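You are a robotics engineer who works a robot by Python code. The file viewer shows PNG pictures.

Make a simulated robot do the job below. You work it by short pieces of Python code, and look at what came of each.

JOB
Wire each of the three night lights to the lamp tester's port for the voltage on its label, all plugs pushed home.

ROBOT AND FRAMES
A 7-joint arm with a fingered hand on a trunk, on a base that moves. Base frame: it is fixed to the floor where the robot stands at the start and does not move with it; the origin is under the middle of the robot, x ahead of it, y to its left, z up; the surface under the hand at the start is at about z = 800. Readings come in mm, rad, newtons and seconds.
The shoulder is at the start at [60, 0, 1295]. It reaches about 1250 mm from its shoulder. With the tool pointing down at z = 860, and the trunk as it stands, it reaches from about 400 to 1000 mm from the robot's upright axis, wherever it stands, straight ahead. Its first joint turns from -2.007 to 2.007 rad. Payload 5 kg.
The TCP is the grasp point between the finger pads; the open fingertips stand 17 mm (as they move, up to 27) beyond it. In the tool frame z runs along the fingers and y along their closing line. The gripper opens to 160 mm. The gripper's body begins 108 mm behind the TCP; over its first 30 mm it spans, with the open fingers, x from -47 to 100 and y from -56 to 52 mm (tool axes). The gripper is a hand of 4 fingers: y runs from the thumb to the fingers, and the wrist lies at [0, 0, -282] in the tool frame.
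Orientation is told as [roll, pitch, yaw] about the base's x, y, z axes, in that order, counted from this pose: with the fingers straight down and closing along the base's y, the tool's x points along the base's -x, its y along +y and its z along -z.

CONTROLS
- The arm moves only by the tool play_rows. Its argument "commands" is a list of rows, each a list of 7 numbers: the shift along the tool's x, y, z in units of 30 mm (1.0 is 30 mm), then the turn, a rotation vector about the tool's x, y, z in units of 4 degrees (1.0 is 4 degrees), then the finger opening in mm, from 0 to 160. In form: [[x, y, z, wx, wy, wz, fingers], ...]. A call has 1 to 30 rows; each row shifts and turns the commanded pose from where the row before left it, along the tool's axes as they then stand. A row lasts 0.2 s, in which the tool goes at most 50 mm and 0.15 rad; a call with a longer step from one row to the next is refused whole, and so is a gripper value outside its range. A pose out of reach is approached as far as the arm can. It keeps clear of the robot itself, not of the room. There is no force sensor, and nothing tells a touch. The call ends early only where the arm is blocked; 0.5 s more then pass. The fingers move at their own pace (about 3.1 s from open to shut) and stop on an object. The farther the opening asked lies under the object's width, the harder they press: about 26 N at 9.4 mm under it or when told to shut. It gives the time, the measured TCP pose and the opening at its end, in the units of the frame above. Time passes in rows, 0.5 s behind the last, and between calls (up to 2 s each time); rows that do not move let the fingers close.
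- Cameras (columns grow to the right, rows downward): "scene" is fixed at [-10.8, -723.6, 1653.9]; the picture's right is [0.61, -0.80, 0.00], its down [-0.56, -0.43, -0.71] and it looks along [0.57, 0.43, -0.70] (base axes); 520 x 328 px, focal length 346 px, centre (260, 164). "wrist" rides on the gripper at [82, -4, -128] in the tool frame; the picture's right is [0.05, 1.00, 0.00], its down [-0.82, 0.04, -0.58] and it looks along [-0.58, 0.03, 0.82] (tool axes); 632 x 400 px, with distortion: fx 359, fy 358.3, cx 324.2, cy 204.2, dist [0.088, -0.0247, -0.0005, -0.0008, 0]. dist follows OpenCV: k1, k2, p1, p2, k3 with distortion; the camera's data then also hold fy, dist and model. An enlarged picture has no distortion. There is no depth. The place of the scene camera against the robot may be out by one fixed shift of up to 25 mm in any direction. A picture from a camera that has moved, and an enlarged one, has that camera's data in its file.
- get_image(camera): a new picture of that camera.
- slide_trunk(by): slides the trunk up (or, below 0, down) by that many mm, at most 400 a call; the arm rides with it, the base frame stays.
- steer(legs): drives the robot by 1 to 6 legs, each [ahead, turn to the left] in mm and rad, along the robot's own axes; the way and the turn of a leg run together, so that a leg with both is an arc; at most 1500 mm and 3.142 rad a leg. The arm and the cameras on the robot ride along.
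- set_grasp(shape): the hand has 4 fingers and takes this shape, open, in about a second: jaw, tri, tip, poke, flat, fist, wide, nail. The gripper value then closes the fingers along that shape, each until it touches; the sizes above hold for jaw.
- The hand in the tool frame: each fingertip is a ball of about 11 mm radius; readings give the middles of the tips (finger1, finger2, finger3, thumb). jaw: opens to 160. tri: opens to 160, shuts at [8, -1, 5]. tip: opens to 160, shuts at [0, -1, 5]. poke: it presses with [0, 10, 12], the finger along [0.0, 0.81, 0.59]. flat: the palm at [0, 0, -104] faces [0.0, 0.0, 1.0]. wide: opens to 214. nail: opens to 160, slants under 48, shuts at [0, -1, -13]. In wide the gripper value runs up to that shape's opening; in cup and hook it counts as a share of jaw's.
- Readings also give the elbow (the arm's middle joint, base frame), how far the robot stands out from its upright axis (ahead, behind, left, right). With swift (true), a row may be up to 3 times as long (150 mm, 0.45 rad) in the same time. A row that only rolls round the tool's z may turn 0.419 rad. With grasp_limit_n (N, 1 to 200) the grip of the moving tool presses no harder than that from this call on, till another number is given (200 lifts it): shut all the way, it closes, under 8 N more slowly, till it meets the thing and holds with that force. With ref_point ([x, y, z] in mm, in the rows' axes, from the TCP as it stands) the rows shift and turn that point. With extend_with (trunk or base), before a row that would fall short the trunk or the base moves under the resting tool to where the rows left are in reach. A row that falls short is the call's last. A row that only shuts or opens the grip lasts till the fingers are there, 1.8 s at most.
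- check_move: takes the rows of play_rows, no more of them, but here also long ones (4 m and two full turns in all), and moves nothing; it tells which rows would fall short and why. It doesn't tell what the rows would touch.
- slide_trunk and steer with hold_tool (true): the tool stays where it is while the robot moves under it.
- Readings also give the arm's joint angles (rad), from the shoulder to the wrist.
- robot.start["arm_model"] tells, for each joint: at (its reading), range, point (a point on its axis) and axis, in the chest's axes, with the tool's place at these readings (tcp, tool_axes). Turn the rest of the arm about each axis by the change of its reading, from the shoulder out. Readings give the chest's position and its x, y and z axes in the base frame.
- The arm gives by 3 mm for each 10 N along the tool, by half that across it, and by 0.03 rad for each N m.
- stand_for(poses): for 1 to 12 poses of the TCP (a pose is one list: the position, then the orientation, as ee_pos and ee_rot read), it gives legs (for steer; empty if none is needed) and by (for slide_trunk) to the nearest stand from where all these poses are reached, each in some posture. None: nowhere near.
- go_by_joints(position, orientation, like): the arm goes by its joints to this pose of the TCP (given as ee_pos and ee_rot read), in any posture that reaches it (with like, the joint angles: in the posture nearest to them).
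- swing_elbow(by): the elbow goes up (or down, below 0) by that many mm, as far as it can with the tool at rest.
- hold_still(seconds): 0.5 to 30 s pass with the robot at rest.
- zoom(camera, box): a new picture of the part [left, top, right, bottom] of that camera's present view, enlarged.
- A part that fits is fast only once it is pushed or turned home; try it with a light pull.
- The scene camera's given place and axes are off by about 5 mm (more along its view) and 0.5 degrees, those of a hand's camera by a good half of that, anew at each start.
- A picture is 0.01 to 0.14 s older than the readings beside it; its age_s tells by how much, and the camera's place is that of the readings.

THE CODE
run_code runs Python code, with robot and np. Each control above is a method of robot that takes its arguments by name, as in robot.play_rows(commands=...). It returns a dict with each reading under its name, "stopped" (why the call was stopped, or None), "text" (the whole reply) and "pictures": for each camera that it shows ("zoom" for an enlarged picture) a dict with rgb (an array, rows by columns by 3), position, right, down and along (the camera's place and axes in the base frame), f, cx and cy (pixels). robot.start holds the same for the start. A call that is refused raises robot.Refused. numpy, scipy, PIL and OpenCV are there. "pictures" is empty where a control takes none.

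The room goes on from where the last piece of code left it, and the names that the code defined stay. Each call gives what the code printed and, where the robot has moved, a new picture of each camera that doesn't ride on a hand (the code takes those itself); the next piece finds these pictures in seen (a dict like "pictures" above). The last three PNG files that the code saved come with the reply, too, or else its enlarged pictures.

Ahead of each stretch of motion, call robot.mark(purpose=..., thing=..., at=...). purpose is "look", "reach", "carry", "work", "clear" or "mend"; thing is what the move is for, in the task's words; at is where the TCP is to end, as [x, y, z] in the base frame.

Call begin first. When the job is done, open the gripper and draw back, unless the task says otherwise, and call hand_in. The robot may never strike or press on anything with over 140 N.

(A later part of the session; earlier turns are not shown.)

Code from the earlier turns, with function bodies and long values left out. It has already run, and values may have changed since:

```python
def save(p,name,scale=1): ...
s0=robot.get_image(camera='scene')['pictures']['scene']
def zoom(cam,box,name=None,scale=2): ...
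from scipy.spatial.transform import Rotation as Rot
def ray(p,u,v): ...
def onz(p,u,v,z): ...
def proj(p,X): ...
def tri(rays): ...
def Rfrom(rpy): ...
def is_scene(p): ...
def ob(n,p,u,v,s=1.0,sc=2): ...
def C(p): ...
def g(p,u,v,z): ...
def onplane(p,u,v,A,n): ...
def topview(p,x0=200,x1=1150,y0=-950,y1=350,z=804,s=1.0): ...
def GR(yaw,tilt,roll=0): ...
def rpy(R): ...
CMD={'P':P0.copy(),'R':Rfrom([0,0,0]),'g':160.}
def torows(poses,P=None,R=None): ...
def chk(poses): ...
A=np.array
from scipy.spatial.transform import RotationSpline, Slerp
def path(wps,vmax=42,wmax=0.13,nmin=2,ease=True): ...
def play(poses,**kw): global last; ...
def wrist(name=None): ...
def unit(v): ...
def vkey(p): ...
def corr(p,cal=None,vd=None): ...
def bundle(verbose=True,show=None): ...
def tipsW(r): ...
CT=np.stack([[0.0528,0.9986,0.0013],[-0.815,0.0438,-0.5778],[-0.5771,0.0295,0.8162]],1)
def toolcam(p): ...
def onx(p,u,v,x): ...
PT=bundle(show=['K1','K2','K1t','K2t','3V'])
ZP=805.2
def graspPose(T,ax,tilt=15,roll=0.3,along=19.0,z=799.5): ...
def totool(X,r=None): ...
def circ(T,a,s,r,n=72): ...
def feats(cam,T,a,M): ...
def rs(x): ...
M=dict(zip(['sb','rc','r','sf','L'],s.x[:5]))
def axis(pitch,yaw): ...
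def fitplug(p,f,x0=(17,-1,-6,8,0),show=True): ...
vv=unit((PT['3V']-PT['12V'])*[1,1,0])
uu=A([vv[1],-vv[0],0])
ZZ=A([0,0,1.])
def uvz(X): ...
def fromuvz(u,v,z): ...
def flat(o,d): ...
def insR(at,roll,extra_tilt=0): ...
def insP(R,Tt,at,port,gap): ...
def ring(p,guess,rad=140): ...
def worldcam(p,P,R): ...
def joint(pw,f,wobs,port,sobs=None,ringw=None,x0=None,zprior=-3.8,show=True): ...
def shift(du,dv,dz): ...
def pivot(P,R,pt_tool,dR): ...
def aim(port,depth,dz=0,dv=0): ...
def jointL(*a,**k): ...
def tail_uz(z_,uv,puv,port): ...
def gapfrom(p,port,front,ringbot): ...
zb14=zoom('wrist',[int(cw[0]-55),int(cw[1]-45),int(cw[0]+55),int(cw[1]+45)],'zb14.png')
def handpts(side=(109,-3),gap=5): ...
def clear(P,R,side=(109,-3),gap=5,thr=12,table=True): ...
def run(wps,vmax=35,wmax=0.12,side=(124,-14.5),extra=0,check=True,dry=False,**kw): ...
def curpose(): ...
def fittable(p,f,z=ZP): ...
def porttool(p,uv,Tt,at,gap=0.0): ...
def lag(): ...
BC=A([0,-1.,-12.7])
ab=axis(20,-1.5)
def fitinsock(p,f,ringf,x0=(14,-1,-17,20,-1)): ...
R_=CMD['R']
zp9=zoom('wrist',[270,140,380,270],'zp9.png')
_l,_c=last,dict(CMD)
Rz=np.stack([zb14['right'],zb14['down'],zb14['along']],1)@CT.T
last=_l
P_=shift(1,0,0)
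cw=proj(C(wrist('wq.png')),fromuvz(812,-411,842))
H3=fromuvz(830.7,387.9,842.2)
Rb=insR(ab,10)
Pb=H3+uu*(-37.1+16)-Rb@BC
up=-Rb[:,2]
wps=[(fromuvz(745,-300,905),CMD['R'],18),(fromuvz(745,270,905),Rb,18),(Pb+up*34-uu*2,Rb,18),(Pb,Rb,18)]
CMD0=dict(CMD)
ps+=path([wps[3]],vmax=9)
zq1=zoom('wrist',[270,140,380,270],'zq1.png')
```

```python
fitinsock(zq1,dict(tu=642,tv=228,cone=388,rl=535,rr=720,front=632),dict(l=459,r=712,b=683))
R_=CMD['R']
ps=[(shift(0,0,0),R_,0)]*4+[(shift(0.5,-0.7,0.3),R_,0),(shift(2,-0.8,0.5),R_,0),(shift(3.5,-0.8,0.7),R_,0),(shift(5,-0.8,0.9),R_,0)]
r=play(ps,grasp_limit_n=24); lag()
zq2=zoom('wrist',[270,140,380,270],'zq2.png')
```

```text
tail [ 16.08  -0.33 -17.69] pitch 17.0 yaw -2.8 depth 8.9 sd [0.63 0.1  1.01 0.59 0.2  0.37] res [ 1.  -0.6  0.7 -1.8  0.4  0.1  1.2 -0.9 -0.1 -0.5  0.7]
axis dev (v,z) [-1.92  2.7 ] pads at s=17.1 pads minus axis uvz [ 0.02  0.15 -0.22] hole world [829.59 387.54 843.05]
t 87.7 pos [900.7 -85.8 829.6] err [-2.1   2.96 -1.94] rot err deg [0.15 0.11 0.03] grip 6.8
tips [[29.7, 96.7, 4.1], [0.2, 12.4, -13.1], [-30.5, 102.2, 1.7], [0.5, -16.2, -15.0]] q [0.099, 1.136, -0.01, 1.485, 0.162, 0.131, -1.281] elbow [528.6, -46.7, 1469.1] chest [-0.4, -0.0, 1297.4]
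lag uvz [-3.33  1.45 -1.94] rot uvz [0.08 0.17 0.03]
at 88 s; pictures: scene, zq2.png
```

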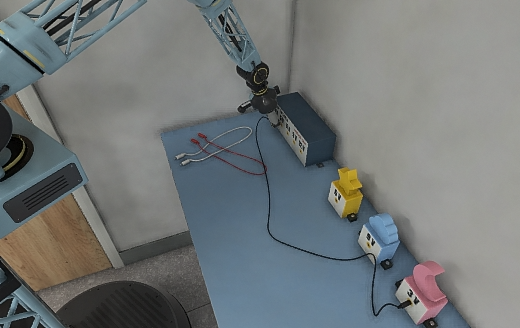

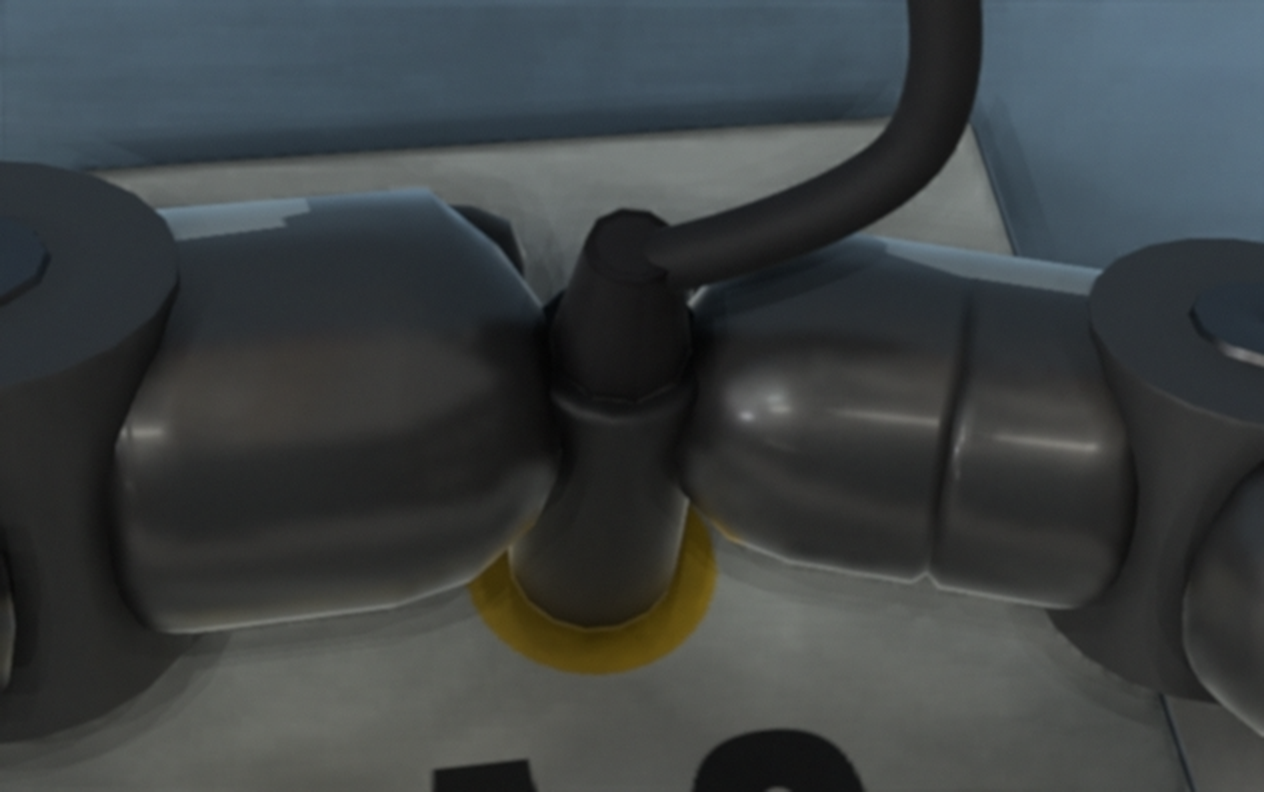

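```python
r=play([(shift(0,-0.1,0.8),R_,0),(shift(0.4,-0.2,1.6),R_,0),(shift(0.8,-0.2,1.7),R_,0)]); lag()
zq3=zoom('wrist',[270,140,380,270],'zq3.png')
zq4=zoom('wrist',[295,210,350,255],'zq4.png')
```

```text
t 88.4 pos [900.7 -85.1 831. ] err [-2.69  4.24 -2.24] rot err deg [0.15 0.11 0.03] grip 6.8
tips [[30.8, 94.8, 3.8], [0.2, 12.4, -13.1], [-30.5, 102.2, 1.7], [0.5, -16.2, -15.0]] q [0.099, 1.134, -0.01, 1.485, 0.162, 0.133, -1.281] elbow [528.1, -45.9, 1470.9] chest [-0.3, -0.0, 1297.4]
lag uvz [-4.49  2.25 -2.24] rot uvz [0.08 0.17 0.03]
at 88 s; pictures: scene, zq3.png, zq4.png
```

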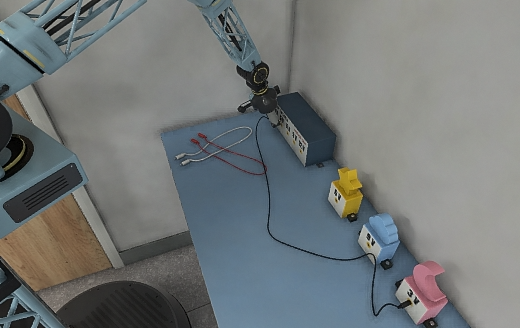

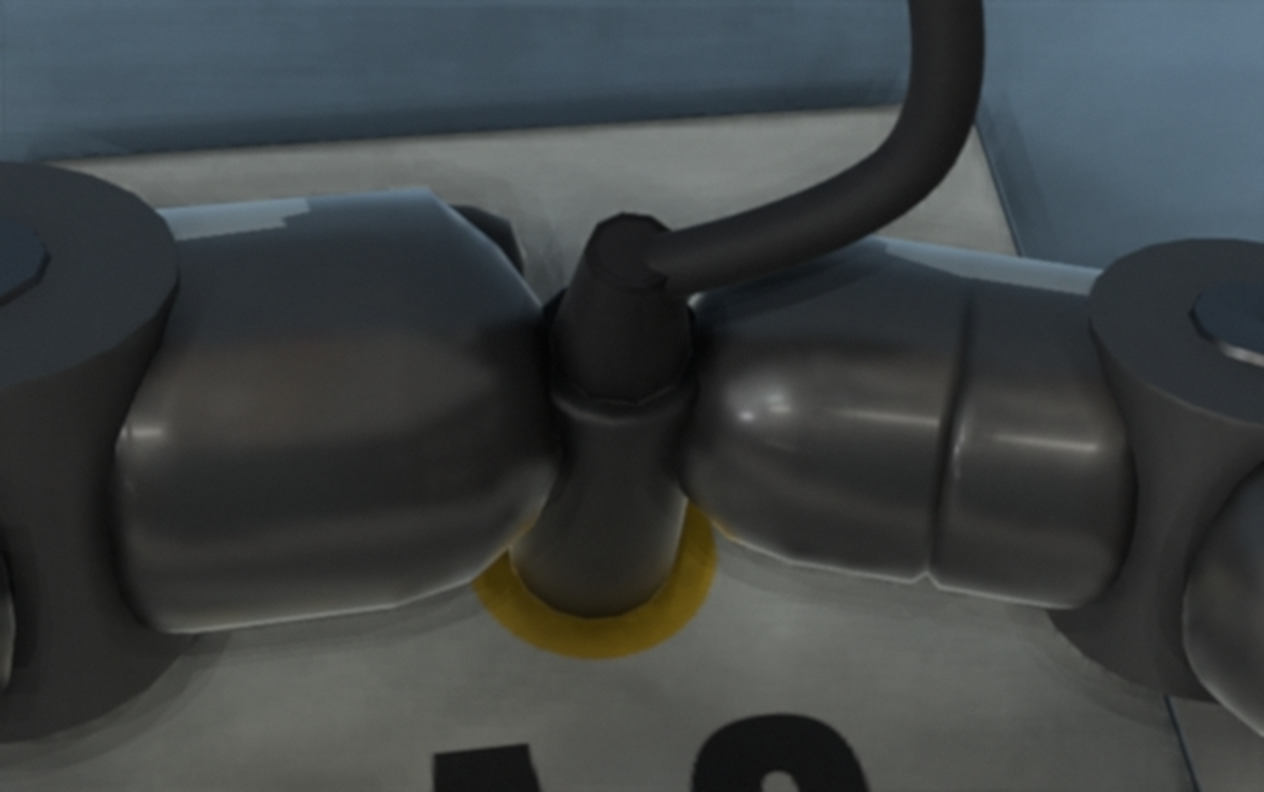

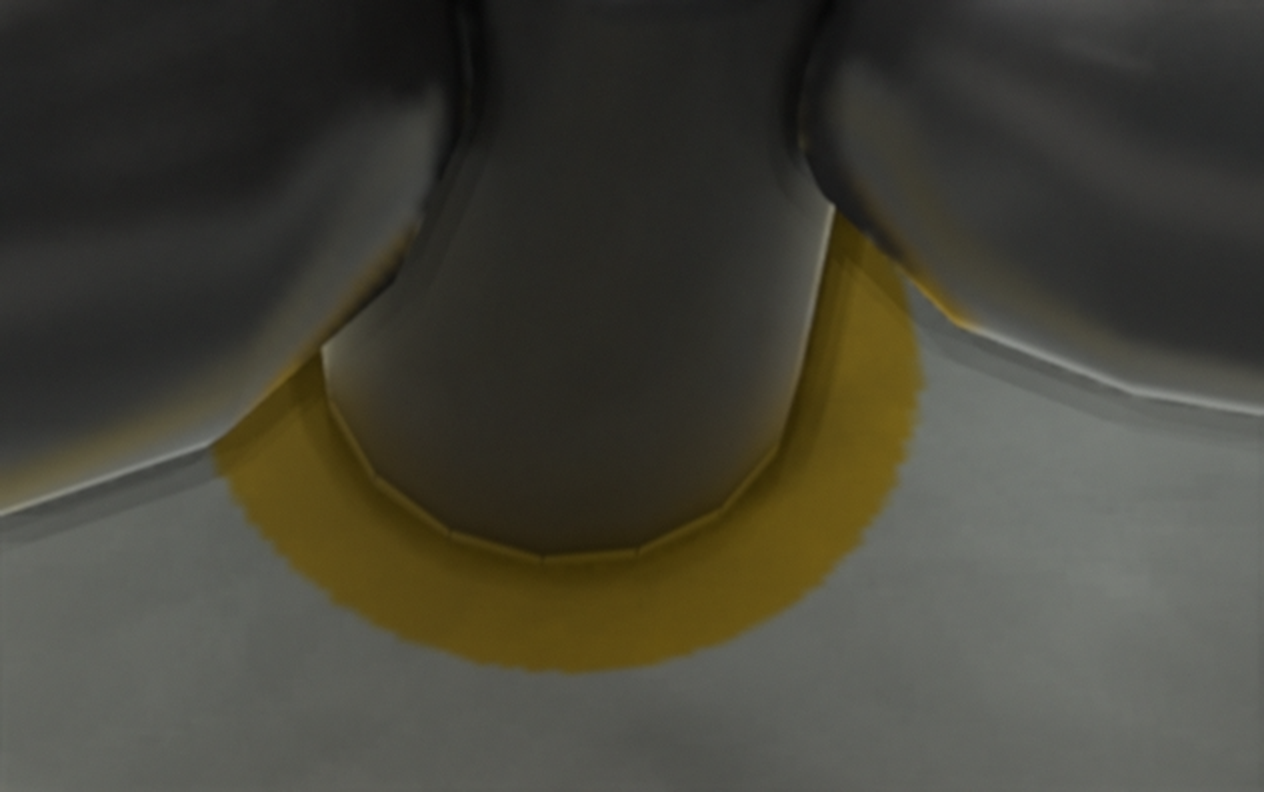

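```python
r=play([(shift(-2.5,0.3,-0.7),R_,0),(shift(-5.0,0.6,-1.3),R_,0)]); lag()
zq5=zoom('wrist',[270,140,380,270],'zq5.png')
robot.mark(purpose='clear',thing='black plug in tester 3 V port',at=[float(x) for x in shift(-50,-15,55)])
r=play([(CMD['P'],R_,18)]*2,grasp_limit_n=6)
up=-R_[:,2]
r=run([(CMD['P']+up*28,R_,17),(shift(-60,-25,60),R_,17)],vmax=16)
c2=proj(C(s0),PT['3V']-uu*15)
zs19=zoom('scene',[int(c2[0]-14),int(c2[1]-9),int(c2[0]+14),int(c2[1]+9)],'zs19.png')
zs20=zoom('scene',[165,115,275,185],'zs20.png')
```

```text
t 89.0 pos [900.2 -84.9 830.9] err [ 0.79  1.35 -1.04] rot err deg [0.09 0.01 0.03] grip 6.4
tips [[30.8, 94.8, 3.8], [0.2, 12.4, -13.1], [-30.5, 102.2, 1.7], [0.5, -16.2, -15.0]] q [0.098, 1.133, -0.01, 1.491, 0.162, 0.127, -1.279] elbow [527.8, -47.6, 1469.6] chest [0.3, -0.2, 1297.5]
lag uvz [-0.02  1.56 -1.04] rot uvz [0.07 0.06 0.03]
t 90.7 pos [900.9 -85.4 830. ] err [ 1.49  0.85 -1.94] rot err deg [ 0.1  -0.06 -0.23] grip 18.9
tips [[29.2, 123.2, -12.5], [0.2, 20.1, -12.6], [-29.6, 122.9, -13.4], [0.2, -22.5, -13.9]] q [0.099, 1.133, -0.01, 1.489, 0.162, 0.127, -1.279] elbow [527.8, -47.6, 1469.6] chest [0.1, -0.3, 1297.4]
7 rows; near: {}
t 92.6 pos [836.1 -76.9 891.1] err [ 0.98 -0.23 -0.84] rot err deg [ 0.18 -0.25 -0.06] grip 18.1
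tips [[29.4, 123.8, -14.6], [0.1, 19.0, -12.2], [-30.1, 122.3, -12.6], [0.2, -22.5, -13.9]] q [0.106, 0.96, 0.005, 1.735, 0.145, 0.052, -1.267] elbow [490.3, -44.6, 1548.7] chest [0.1, -0.4, 1297.4]
at 93 s; pictures: scene, zq5.png, zs19.png, zs20.png
```

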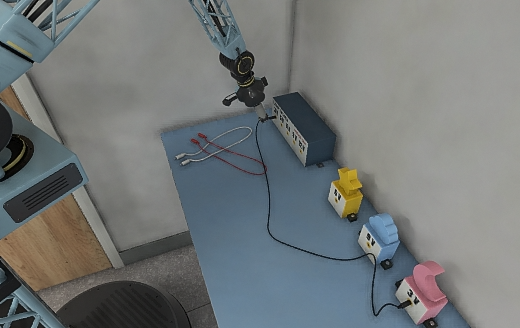

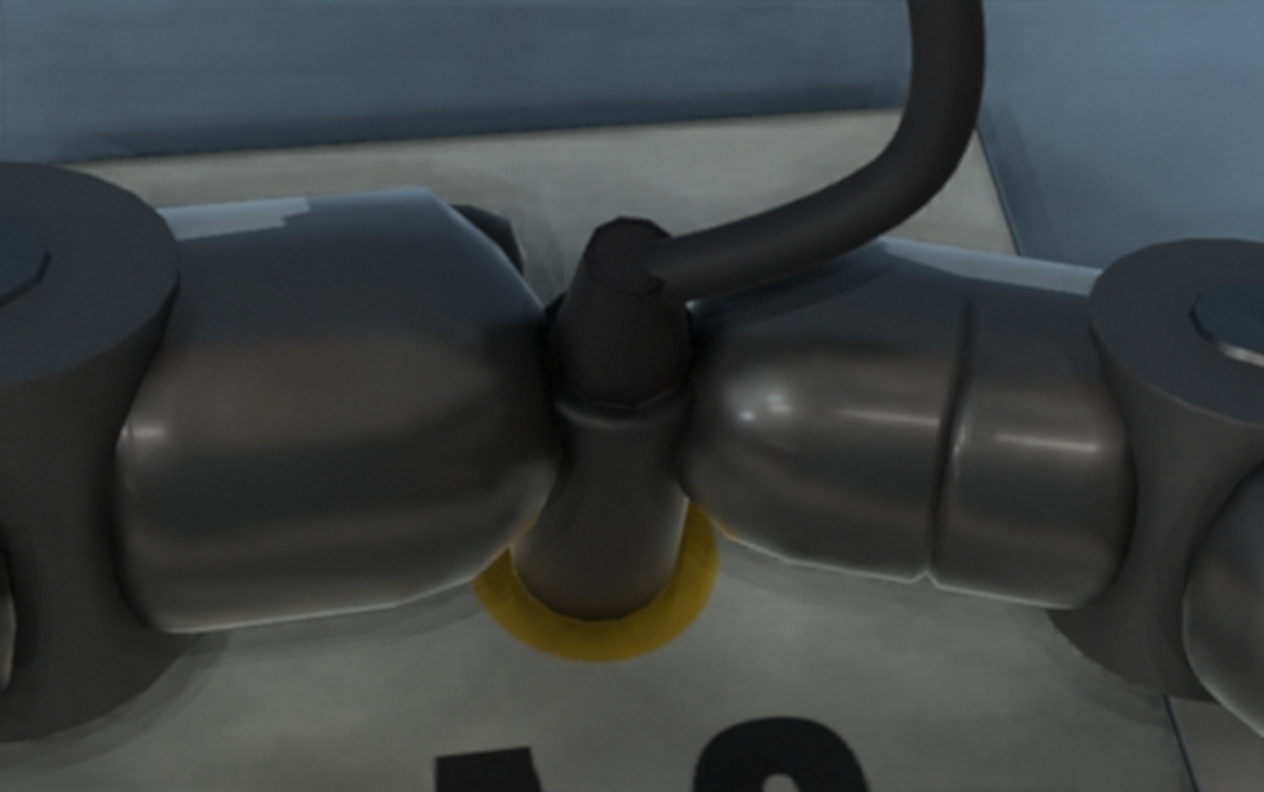

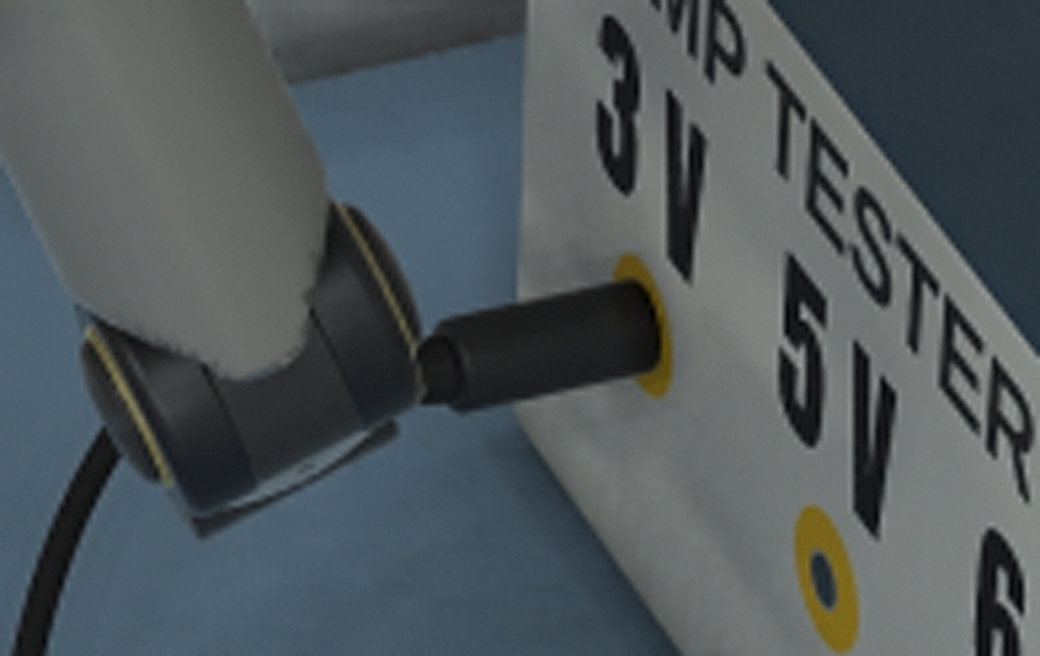

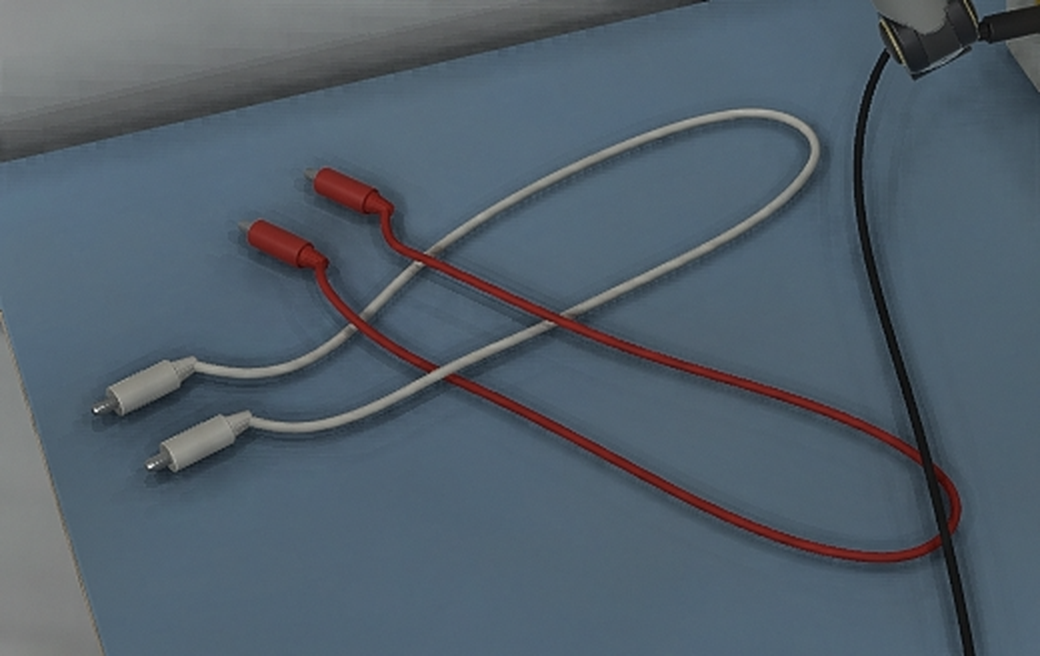

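```python
ax=unit((PT['R1']-PT['R1e'])*[1,1,0]); T=PT['R1']-ax*43.3; T[2]=ZP
Pg,Rg=graspPose(T,ax,tilt=32,roll=6.5,along=21.4,z=800.5)
print(Pg,clear(Pg+[0,0,2.6],Rg,side=(124,-14.5),gap=15))
robot.mark(purpose='reach',thing='red cable plug',at=[float(x) for x in Pg])
Rm=Slerp([0,1],Rot.from_matrix([CMD['R'],Rg]))(0.55).as_matrix()
wps=[(fromuvz(640,370,900),Rm,17),(Pg+[0,0,30],Rg,17)]
run(wps,dry=True)
```

```text
[681.31  90.45 800.53] [('f1', 'table', 2.8), ('f2', 'table', 5.4), ('th', 'table', 0.4)]
18 rows; near: {}
every row is in reach
fingertips at the last pose, as now bent (base frame): [[562.0, 48.0, 842.0], [665.0, 83.0, 843.0], [562.0, 100.0, 872.0], [706.0, 85.0, 840.0]]
at 93 s; pictures: scene
```

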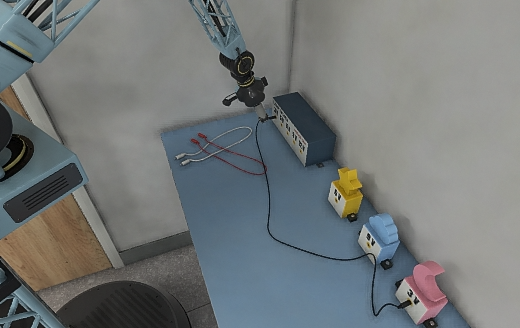

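```python
Pg,Rg=graspPose(T,ax,tilt=32,roll=5.5,along=21.4,z=800.5)
wps=[(fromuvz(640,370,900),Rm,17),(Pg+[0,0,28],Rg,17)]
r=run(wps); lag()
zr1=zoom('wrist',[230,100,450,240],'zr1.png')
```

```text
18 rows; near: {}
t 96.7 pos [682.2  91.2 828.2] err [ 0.89  0.75 -0.33] rot err deg [ 0.02 -0.15 -0.12] grip 17.5
tips [[29.4, 123.8, -14.6], [0.1, 19.0, -12.2], [-30.1, 122.3, -12.6], [0.2, -22.5, -13.9]] q [0.757, 1.431, 0.946, 1.707, -0.778, 0.705, -2.817] elbow [445.2, -313.9, 1336.5] chest [0.5, -0.5, 1292.3]
lag uvz [ 0.38  1.11 -0.33] rot uvz [ 0.1  -0.11 -0.12]
at 97 s; pictures: scene, zr1.png
```

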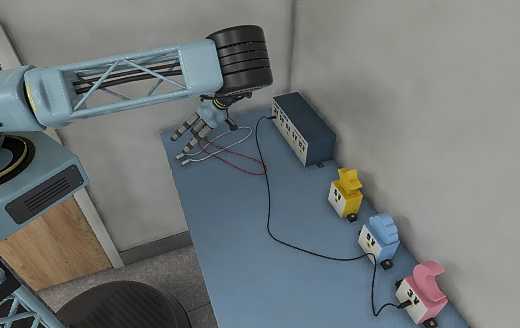

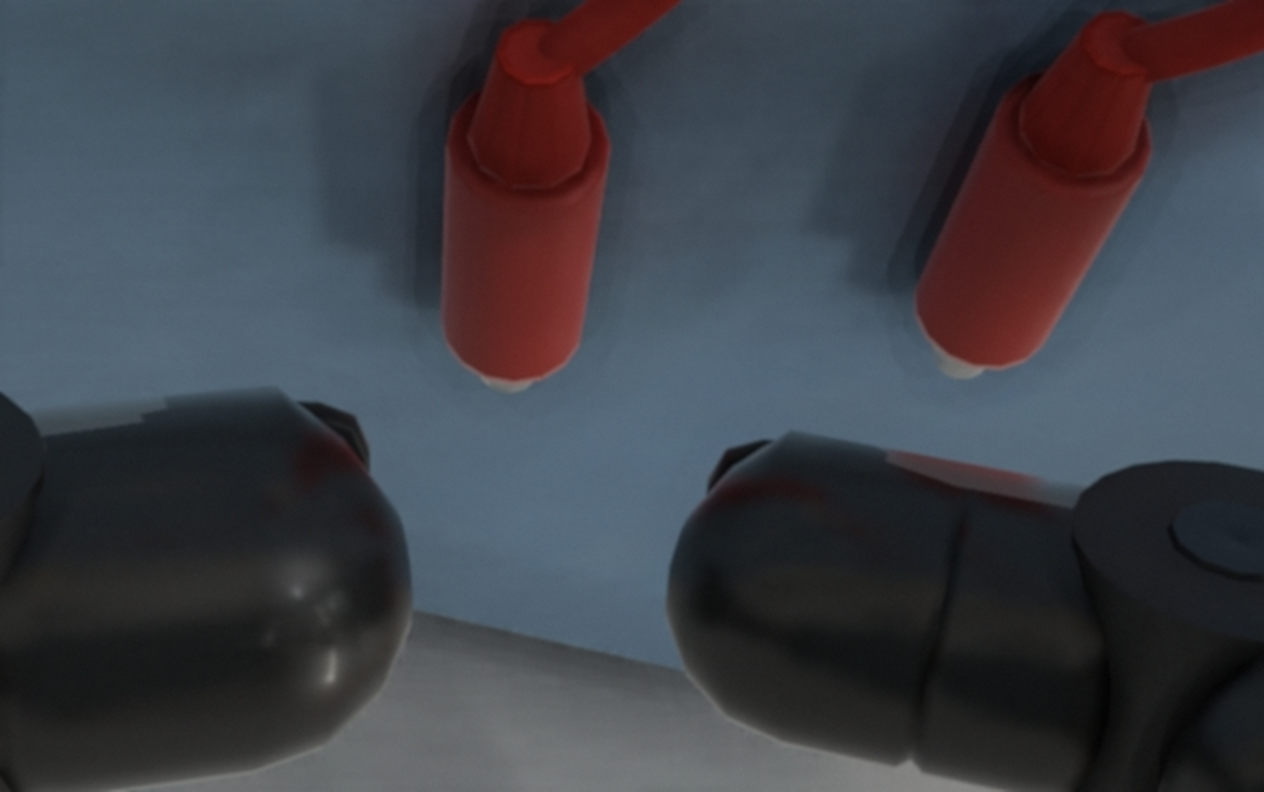

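```python
print('expected',T)
T,ax=fittable(zr1,dict(tu=536,tv=52,cone=187,rl=446,rr=610,front=381,tip=393,pu=509))
Pg,Rg=graspPose(T,ax,tilt=32,roll=5.5,along=21.6,z=800.0)
ps=path([(Pg+[0,0,13],Rg,15),(Pg,Rg,15)],vmax=7,wmax=0.05)
r=play(ps+[(Pg,Rg,0)]*4,grasp_limit_n=6); lag()
print(tipsW(r))
zr2=zoom('wrist',[270,140,380,270],'zr2.png')
```

```text
expected [683.33  69.14 805.2 ]
tail [684.09  68.48] yaw 94.2 res [-0.4  0.   2.   1.6 -1.1 -2.7 -0.3 -0.2]
t 99.5 pos [682.7  90.  803.6] err [ 0.49 -0.    3.57] rot err deg [-0.28  1.12  0.33] grip 4.8
tips [[30.0, 117.3, -7.9], [0.3, 12.3, -12.0], [-29.7, 109.4, -2.9], [1.0, -16.0, -13.1]] q [0.737, 1.468, 0.925, 1.665, -0.78, 0.714, -2.827] elbow [452.9, -307.1, 1317.5] chest [-0.3, -1.5, 1293.2]
lag uvz [0.42 0.25 3.57] rot uvz [-0.81  0.81  0.33]
[[567.83  51.19 808.11]
 [672.19  82.57 814.99]
 [574.59 105.26 834.23]
 [700.37  83.62 812.29]]
at 100 s; pictures: scene, zr2.png
```

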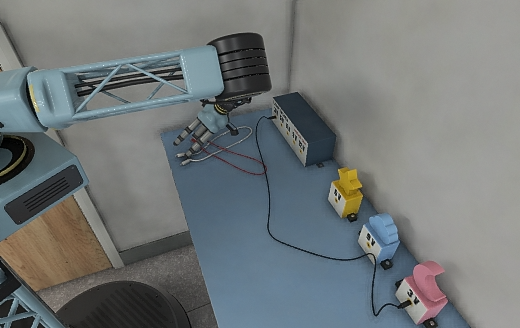

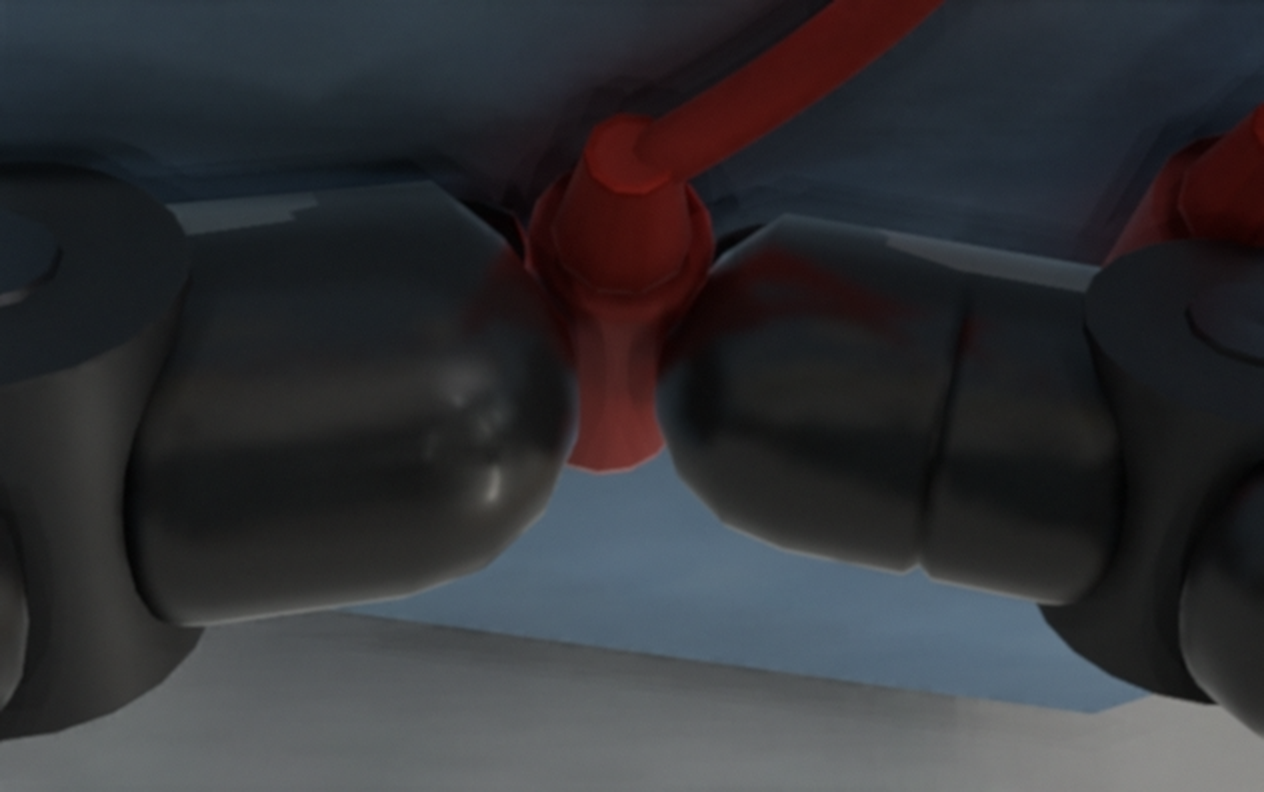

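```python
fitplug(zr2,dict(tu=629,tv=153,cone=296,rl=528,rr=714,front=472,pu=606),x0=(17,-1,-14,30,0))
robot.mark(purpose='carry',thing='red cable plug',at=[838,-178,840])
r=play([(Pg+[0,0,h],Rg,0) for h in (4,10,18,26,34)])
zr3=zoom('wrist',[270,130,380,260],'zr3.png')
```

```text
tail [ 18.37  -1.39 -13.04] pitch 30.2 yaw 0.8 tip [-21.1   -0.77   9.9 ] res [-1.1 -0.6  0.8  1.1  0.3 -0.2 -0.4 -0. ] sd [0.67 0.1  1.15 0.48 0.25]
t 101.0 pos [683.1  89.6 834.2] err [ 0.89 -0.4   0.17] rot err deg [-0.04 -0.    0.21] grip 4.4
tips [[30.5, 112.9, -5.2], [0.3, 12.3, -12.0], [-29.9, 108.0, -1.6], [1.0, -16.0, -13.1]] q [0.759, 1.422, 0.949, 1.712, -0.771, 0.707, -2.815] elbow [444.4, -316.9, 1344.7] chest [-0.2, -0.5, 1293.3]
at 101 s; pictures: scene, zr3.png
```

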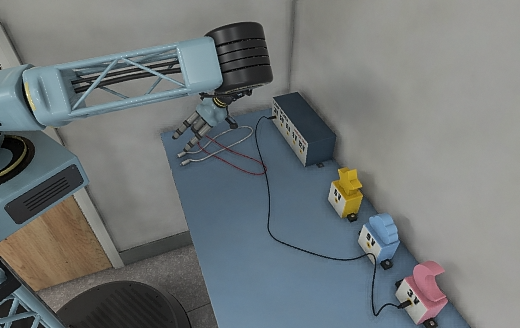

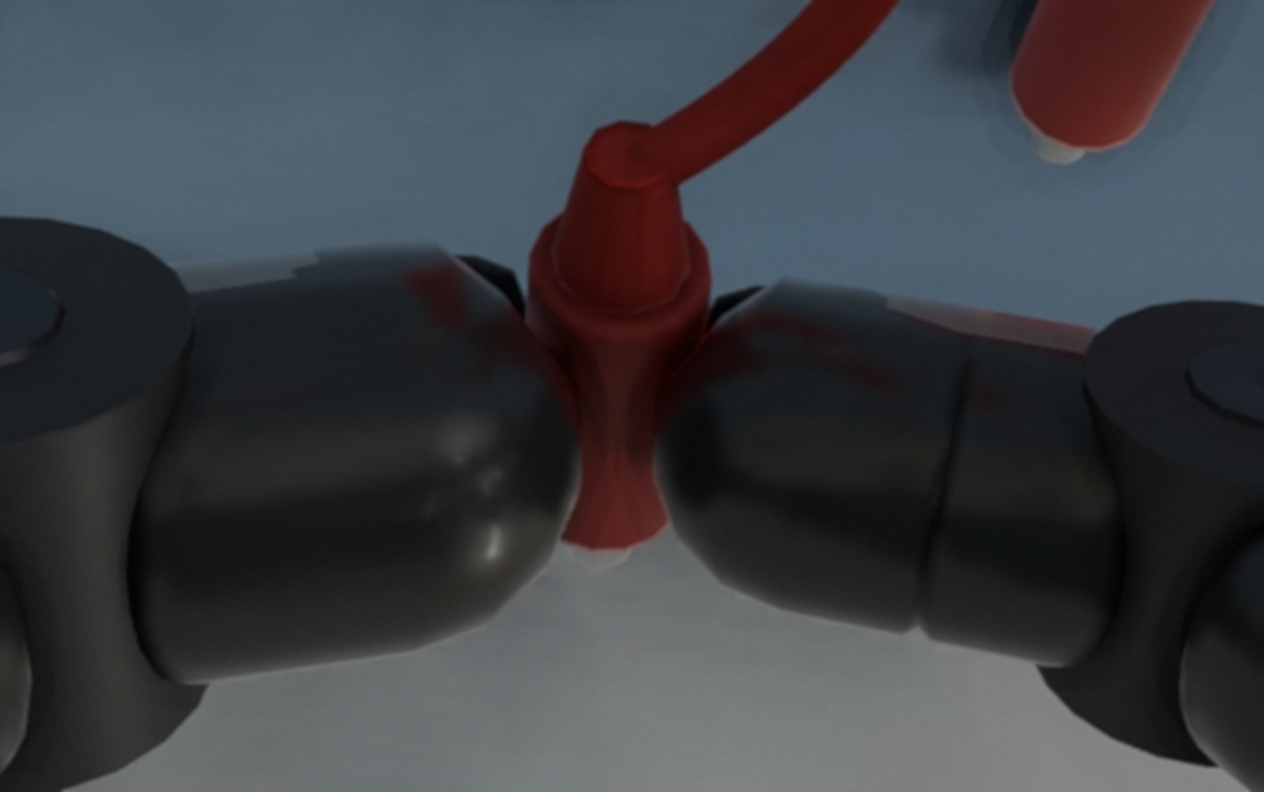

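```python
Tt,at=fitplug(zr3,dict(tu=623,tv=155,cone=312,rl=528,rr=710,front=550,tip=570,pu=598),x0=(17,-1,-10,20,0))
H6=H3+(PT['6V']-PT['3V']); H9=H3+(PT['9V']-PT['3V'])
for ro in (44,48,52,56):
    R=insR(at,ro); P=insP(R,Tt,at,H6,-9.6)
    print(ro,'soft',clear(P,R,side=(108,-2),thr=9),'| hard',clear(P,R,side=(95,4),thr=9))
Ri=insR(at,52); Pi=insP(Ri,Tt,at,H6,18)
sl=Slerp([0,1],Rot.from_matrix([CMD['R'],Ri]))
wps=[(fromuvz(590,380,885),sl(0.2).as_matrix(),0),(fromuvz(700,290,885),sl(0.8).as_matrix(),0),(Pi,Ri,0)]
run(wps,vmax=28,side=(100,2),dry=True)
```

```text
tail [ 20.73  -1.71 -10.17] pitch 20.8 yaw 0.6 tip [-21.95  -1.25   6.07] res [ 1.9 -0.7  1.2 -2.8  0.3 -1.1  0.9  0.7  2. ] sd [0.59 0.09 1.05 0.43 0.25]
44 soft [('palm', 'tester', 2.8), ('f3', 'tester', 6.6), ('f2', 'tester', 5.9), ('th', 'tester', 4.7)] | hard [('palm', 'tester', 2.8), ('f3', 'tester', -6.5), ('f2', 'tester', 5.9), ('th', 'tester', 4.7)]
48 soft [('palm', 'tester', 2.7), ('f2', 'tester', 5.9), ('th', 'tester', 4.7)] | hard [('palm', 'tester', 2.7), ('f3', 'tester', -2.1), ('f2', 'tester', 5.9), ('th', 'tester', 4.7)]
52 soft [('palm', 'tester', 2.7), ('f2', 'tester', 5.9), ('th', 'tester', 4.7), ('th', 'table', 7.5)] | hard [('palm', 'tester', 2.7), ('f3', 'tester', 2.0), ('f2', 'tester', 5.9), ('th', 'tester', 4.7), ('th', 'table', 7.5)]
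56 soft [('palm', 'tester', 2.5), ('f2', 'tester', 5.9), ('th', 'tester', 4.7), ('th', 'table', 2.4)] | hard [('palm', 'tester', 2.5), ('f3', 'tester', 5.6), ('f2', 'tester', 5.9), ('th', 'tester', 4.7), ('th', 'table', 2.4)]
20 rows; near: {('th', 'table'): 7.5}
every row is in reach
fingertips at the last pose, as now bent (base frame): [[836.0, -90.0, 927.0], [818.0, -167.0, 858.0], [876.0, -135.0, 934.0], [807.0, -182.0, 837.0]]
at 101 s; pictures: scene
```

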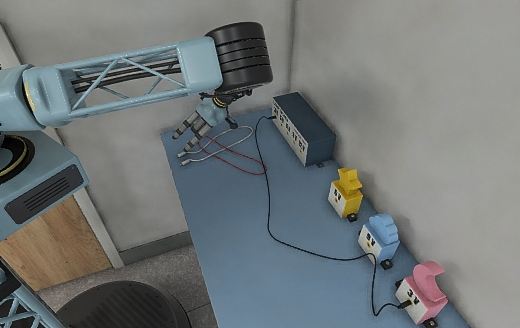

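```python
Ri=insR(at,53); Pi=insP(Ri,Tt,at,H6,18)
sl=Slerp([0,1],Rot.from_matrix([CMD['R'],Ri]))
wps=[(fromuvz(590,380,872),sl(0.2).as_matrix(),0),(fromuvz(705,285,872),sl(0.8).as_matrix(),0),(Pi,Ri,0)]
r=run(wps,vmax=28,side=(100,2),extra=1,grasp_limit_n=16); lag()
zr4=zoom('wrist',[270,130,380,260],'zr4.png')
wr=wrist('wr.png')
c=proj(C(s0),PT['6V']-uu*20); zs21=zoom('scene',[int(c[0]-36),int(c[1]-26),int(c[0]+36),int(c[1]+20)],'zs21.png')
```

```text
19 rows; near: {('th', 'table'): 6.2}
t 105.5 pos [ 822.1 -169.6  840.8] err [ 0.75 -1.54 -1.22] rot err deg [ 0.17  0.06 -0.09] grip 2.0
tips [[29.9, 93.2, 4.9], [0.1, 12.1, -10.0], [-29.9, 93.8, 5.5], [-0.1, -15.0, -13.1]] q [1.185, 1.578, 0.962, 1.682, -0.01, 0.047, -1.927] elbow [284.5, -449.7, 1265.6] chest [-0.2, -0.8, 1293.3]
lag uvz [ 1.43 -0.93 -1.22] rot uvz [ 0.12  0.14 -0.09]
at 105 s; pictures: scene, zr4.png, wr.png, zs21.png
```

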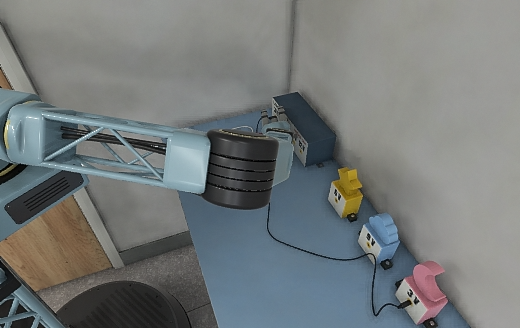

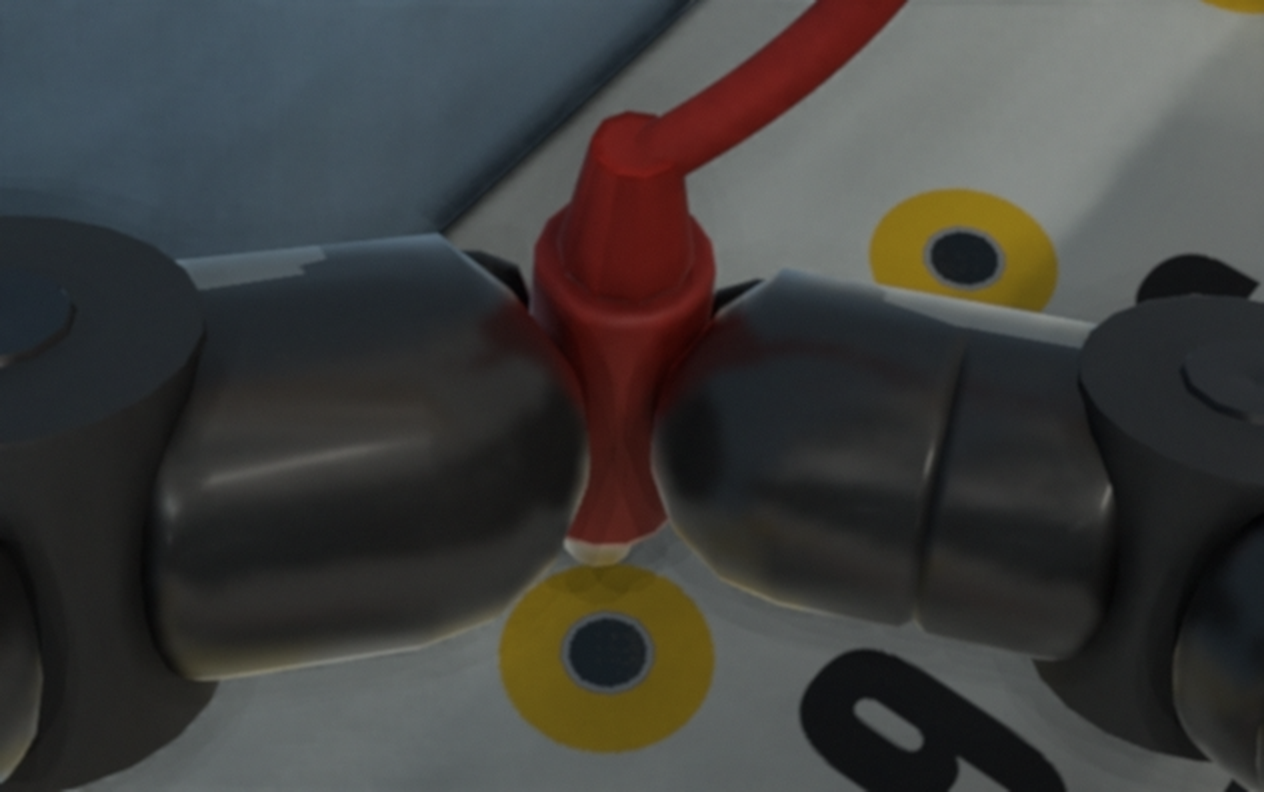

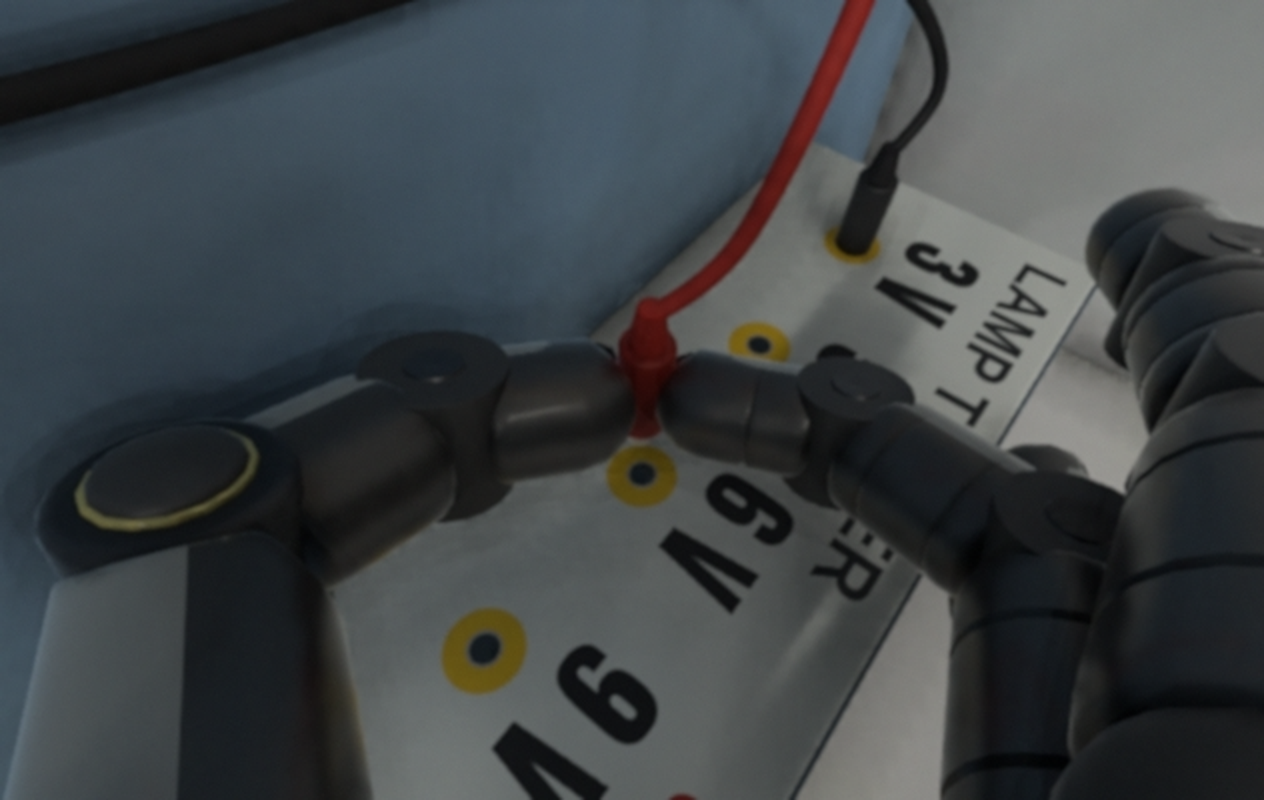

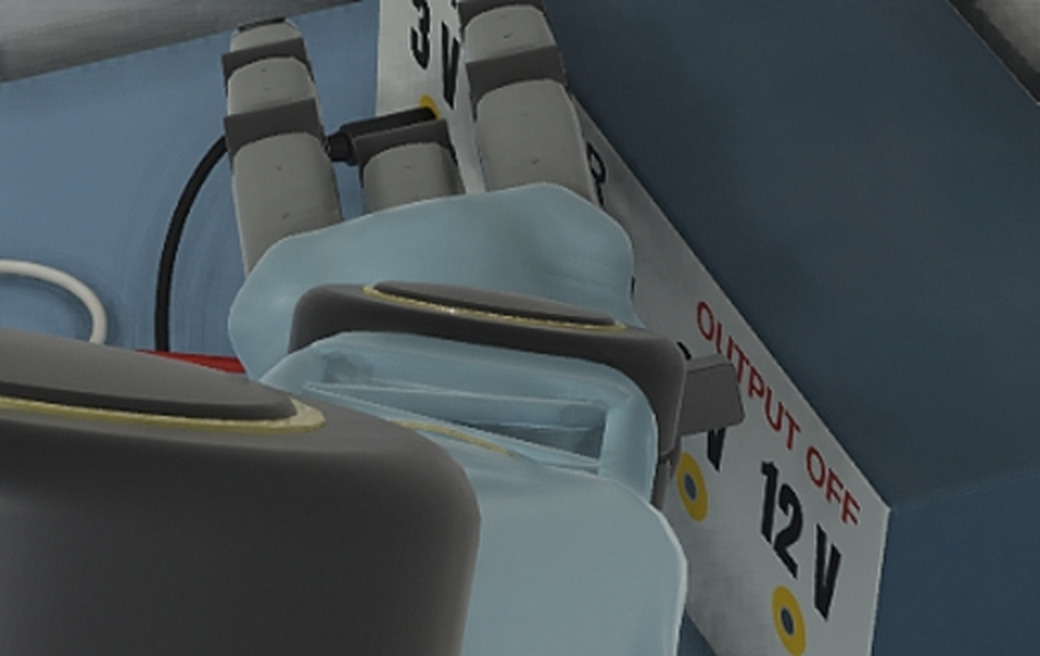

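```python
print(ring(zr4,(607,655),125),ring(wr,(484,649),55),ring(wr,(759,344),36))
H5=H3+(PT['5V']-PT['3V'])
fr=dict(tu=633,tv=145,cone=302,rl=534,rr=716,front=545,tip=566,pu=598)
wob=[(zr4,H6,(607.6,652.5)),(zr4,H5,(964,257.5)),(wr,H9,(484.3,649.3))]
Tt,at,off,aw=joint(zr4,fr,wob,H6,ringw=(zr4,214,17.87),x0=(20,-1.5,-10,20,0),zprior=-2.5)
print('f3 tip',uvz(tipsW(last)[2]))
```

```text
[(606.5, 657.5, 188.6, 213.4), (607.9, 652.9, 86.2, 96.8)] [(484.1, 651.4, 76.3, 89.3), (484.5, 648.8, 37.0, 42.7)] [(759.4, 342.3, 35.5, 59.0)]
dpose [ 0.36 -0.66 -0.06] [ 0.11 -0.06 -0.01] tail [20.83 -1.16 -9.  ] pitch 20.0 yaw -0.2
res [ 0.5 -0.4  0.6 -0.8  0.1 -0.8  0.6  0.2  0.6 -0.6  0.2  0.5  0.   0.1 -0.4 -0.1 -0.  -0.6 -0.   0.5 -0.3 -0.1]
tip-port (u,v,z) [-16.62  -0.81  -1.04] axis dev deg (v,z) [-1.17 -0.2 ]
f3 tip [822.68 331.04 918.8 ]
at 105 s; pictures: none, as the robot has not moved
```

```python
def retarget(Tt,at,off,aw,roll,gap,dz=0,dv=0):
    """new command that puts the pin on the hole's axis, gap mm before it, from the measured offset and axis"""
    R,P=CMD['R'],CMD['P']; tip=Tt+at*M['L']
    Rc=Rot.align_vectors([uu],[aw])[0].as_matrix()@R
    cur=np.degrees(np.arctan2(Rc[:,1]@ZZ,Rc[:,1]@vv))
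    Rn=Rot.from_rotvec(uu*np.radians(0 if roll is None else roll-cur)).as_matrix()@Rc
    return P+R@tip-fromuvz(*off)-uu*gap+ZZ*dz+vv*dv-Rn@tip,Rn
Pn,Rn=retarget(Tt,at,off,aw,55,2.5)
robot.mark(purpose='work',thing='red plug into tester 6 V port',at=[float(x) for x in Pn+uu*12])
r=play(path([(Pn,Rn,0)],vmax=4.5,wmax=0.02),grasp_limit_n=22); lag()
zr5=zoom('wrist',[270,130,380,260],'zr5.png'); wr2=wrist()
zr6=zoom('wrist',[295,200,350,245],'zr6.png')
print(ring(wr2,proj(C(wr2),PT['9V'])*2,55),'f3 tip',uvz(tipsW(last)[2]))
```

```text
t 106.7 pos [ 833.8 -175.1  841.7] err [ 0.22 -0.05 -1.34] rot err deg [ 0.16  0.3  -0.25] grip 1.9
tips [[30.7, 93.6, 3.8], [0.1, 12.1, -10.0], [-30.0, 95.0, 5.8], [-0.1, -15.0, -13.1]] q [1.187, 1.607, 0.986, 1.63, -0.023, 0.11, -1.937] elbow [279.6, -448.2, 1251.9] chest [-0.0, -0.6, 1293.3]
lag uvz [ 0.22  0.07 -1.34] rot uvz [-0.02  0.34 -0.25]
[(470.1, 636.0, 82.8, 97.1), (470.3, 633.4, 39.3, 46.1)] f3 tip [834.81 331.22 922.21]
at 107 s; pictures: scene, zr5.png, zr6.png
```

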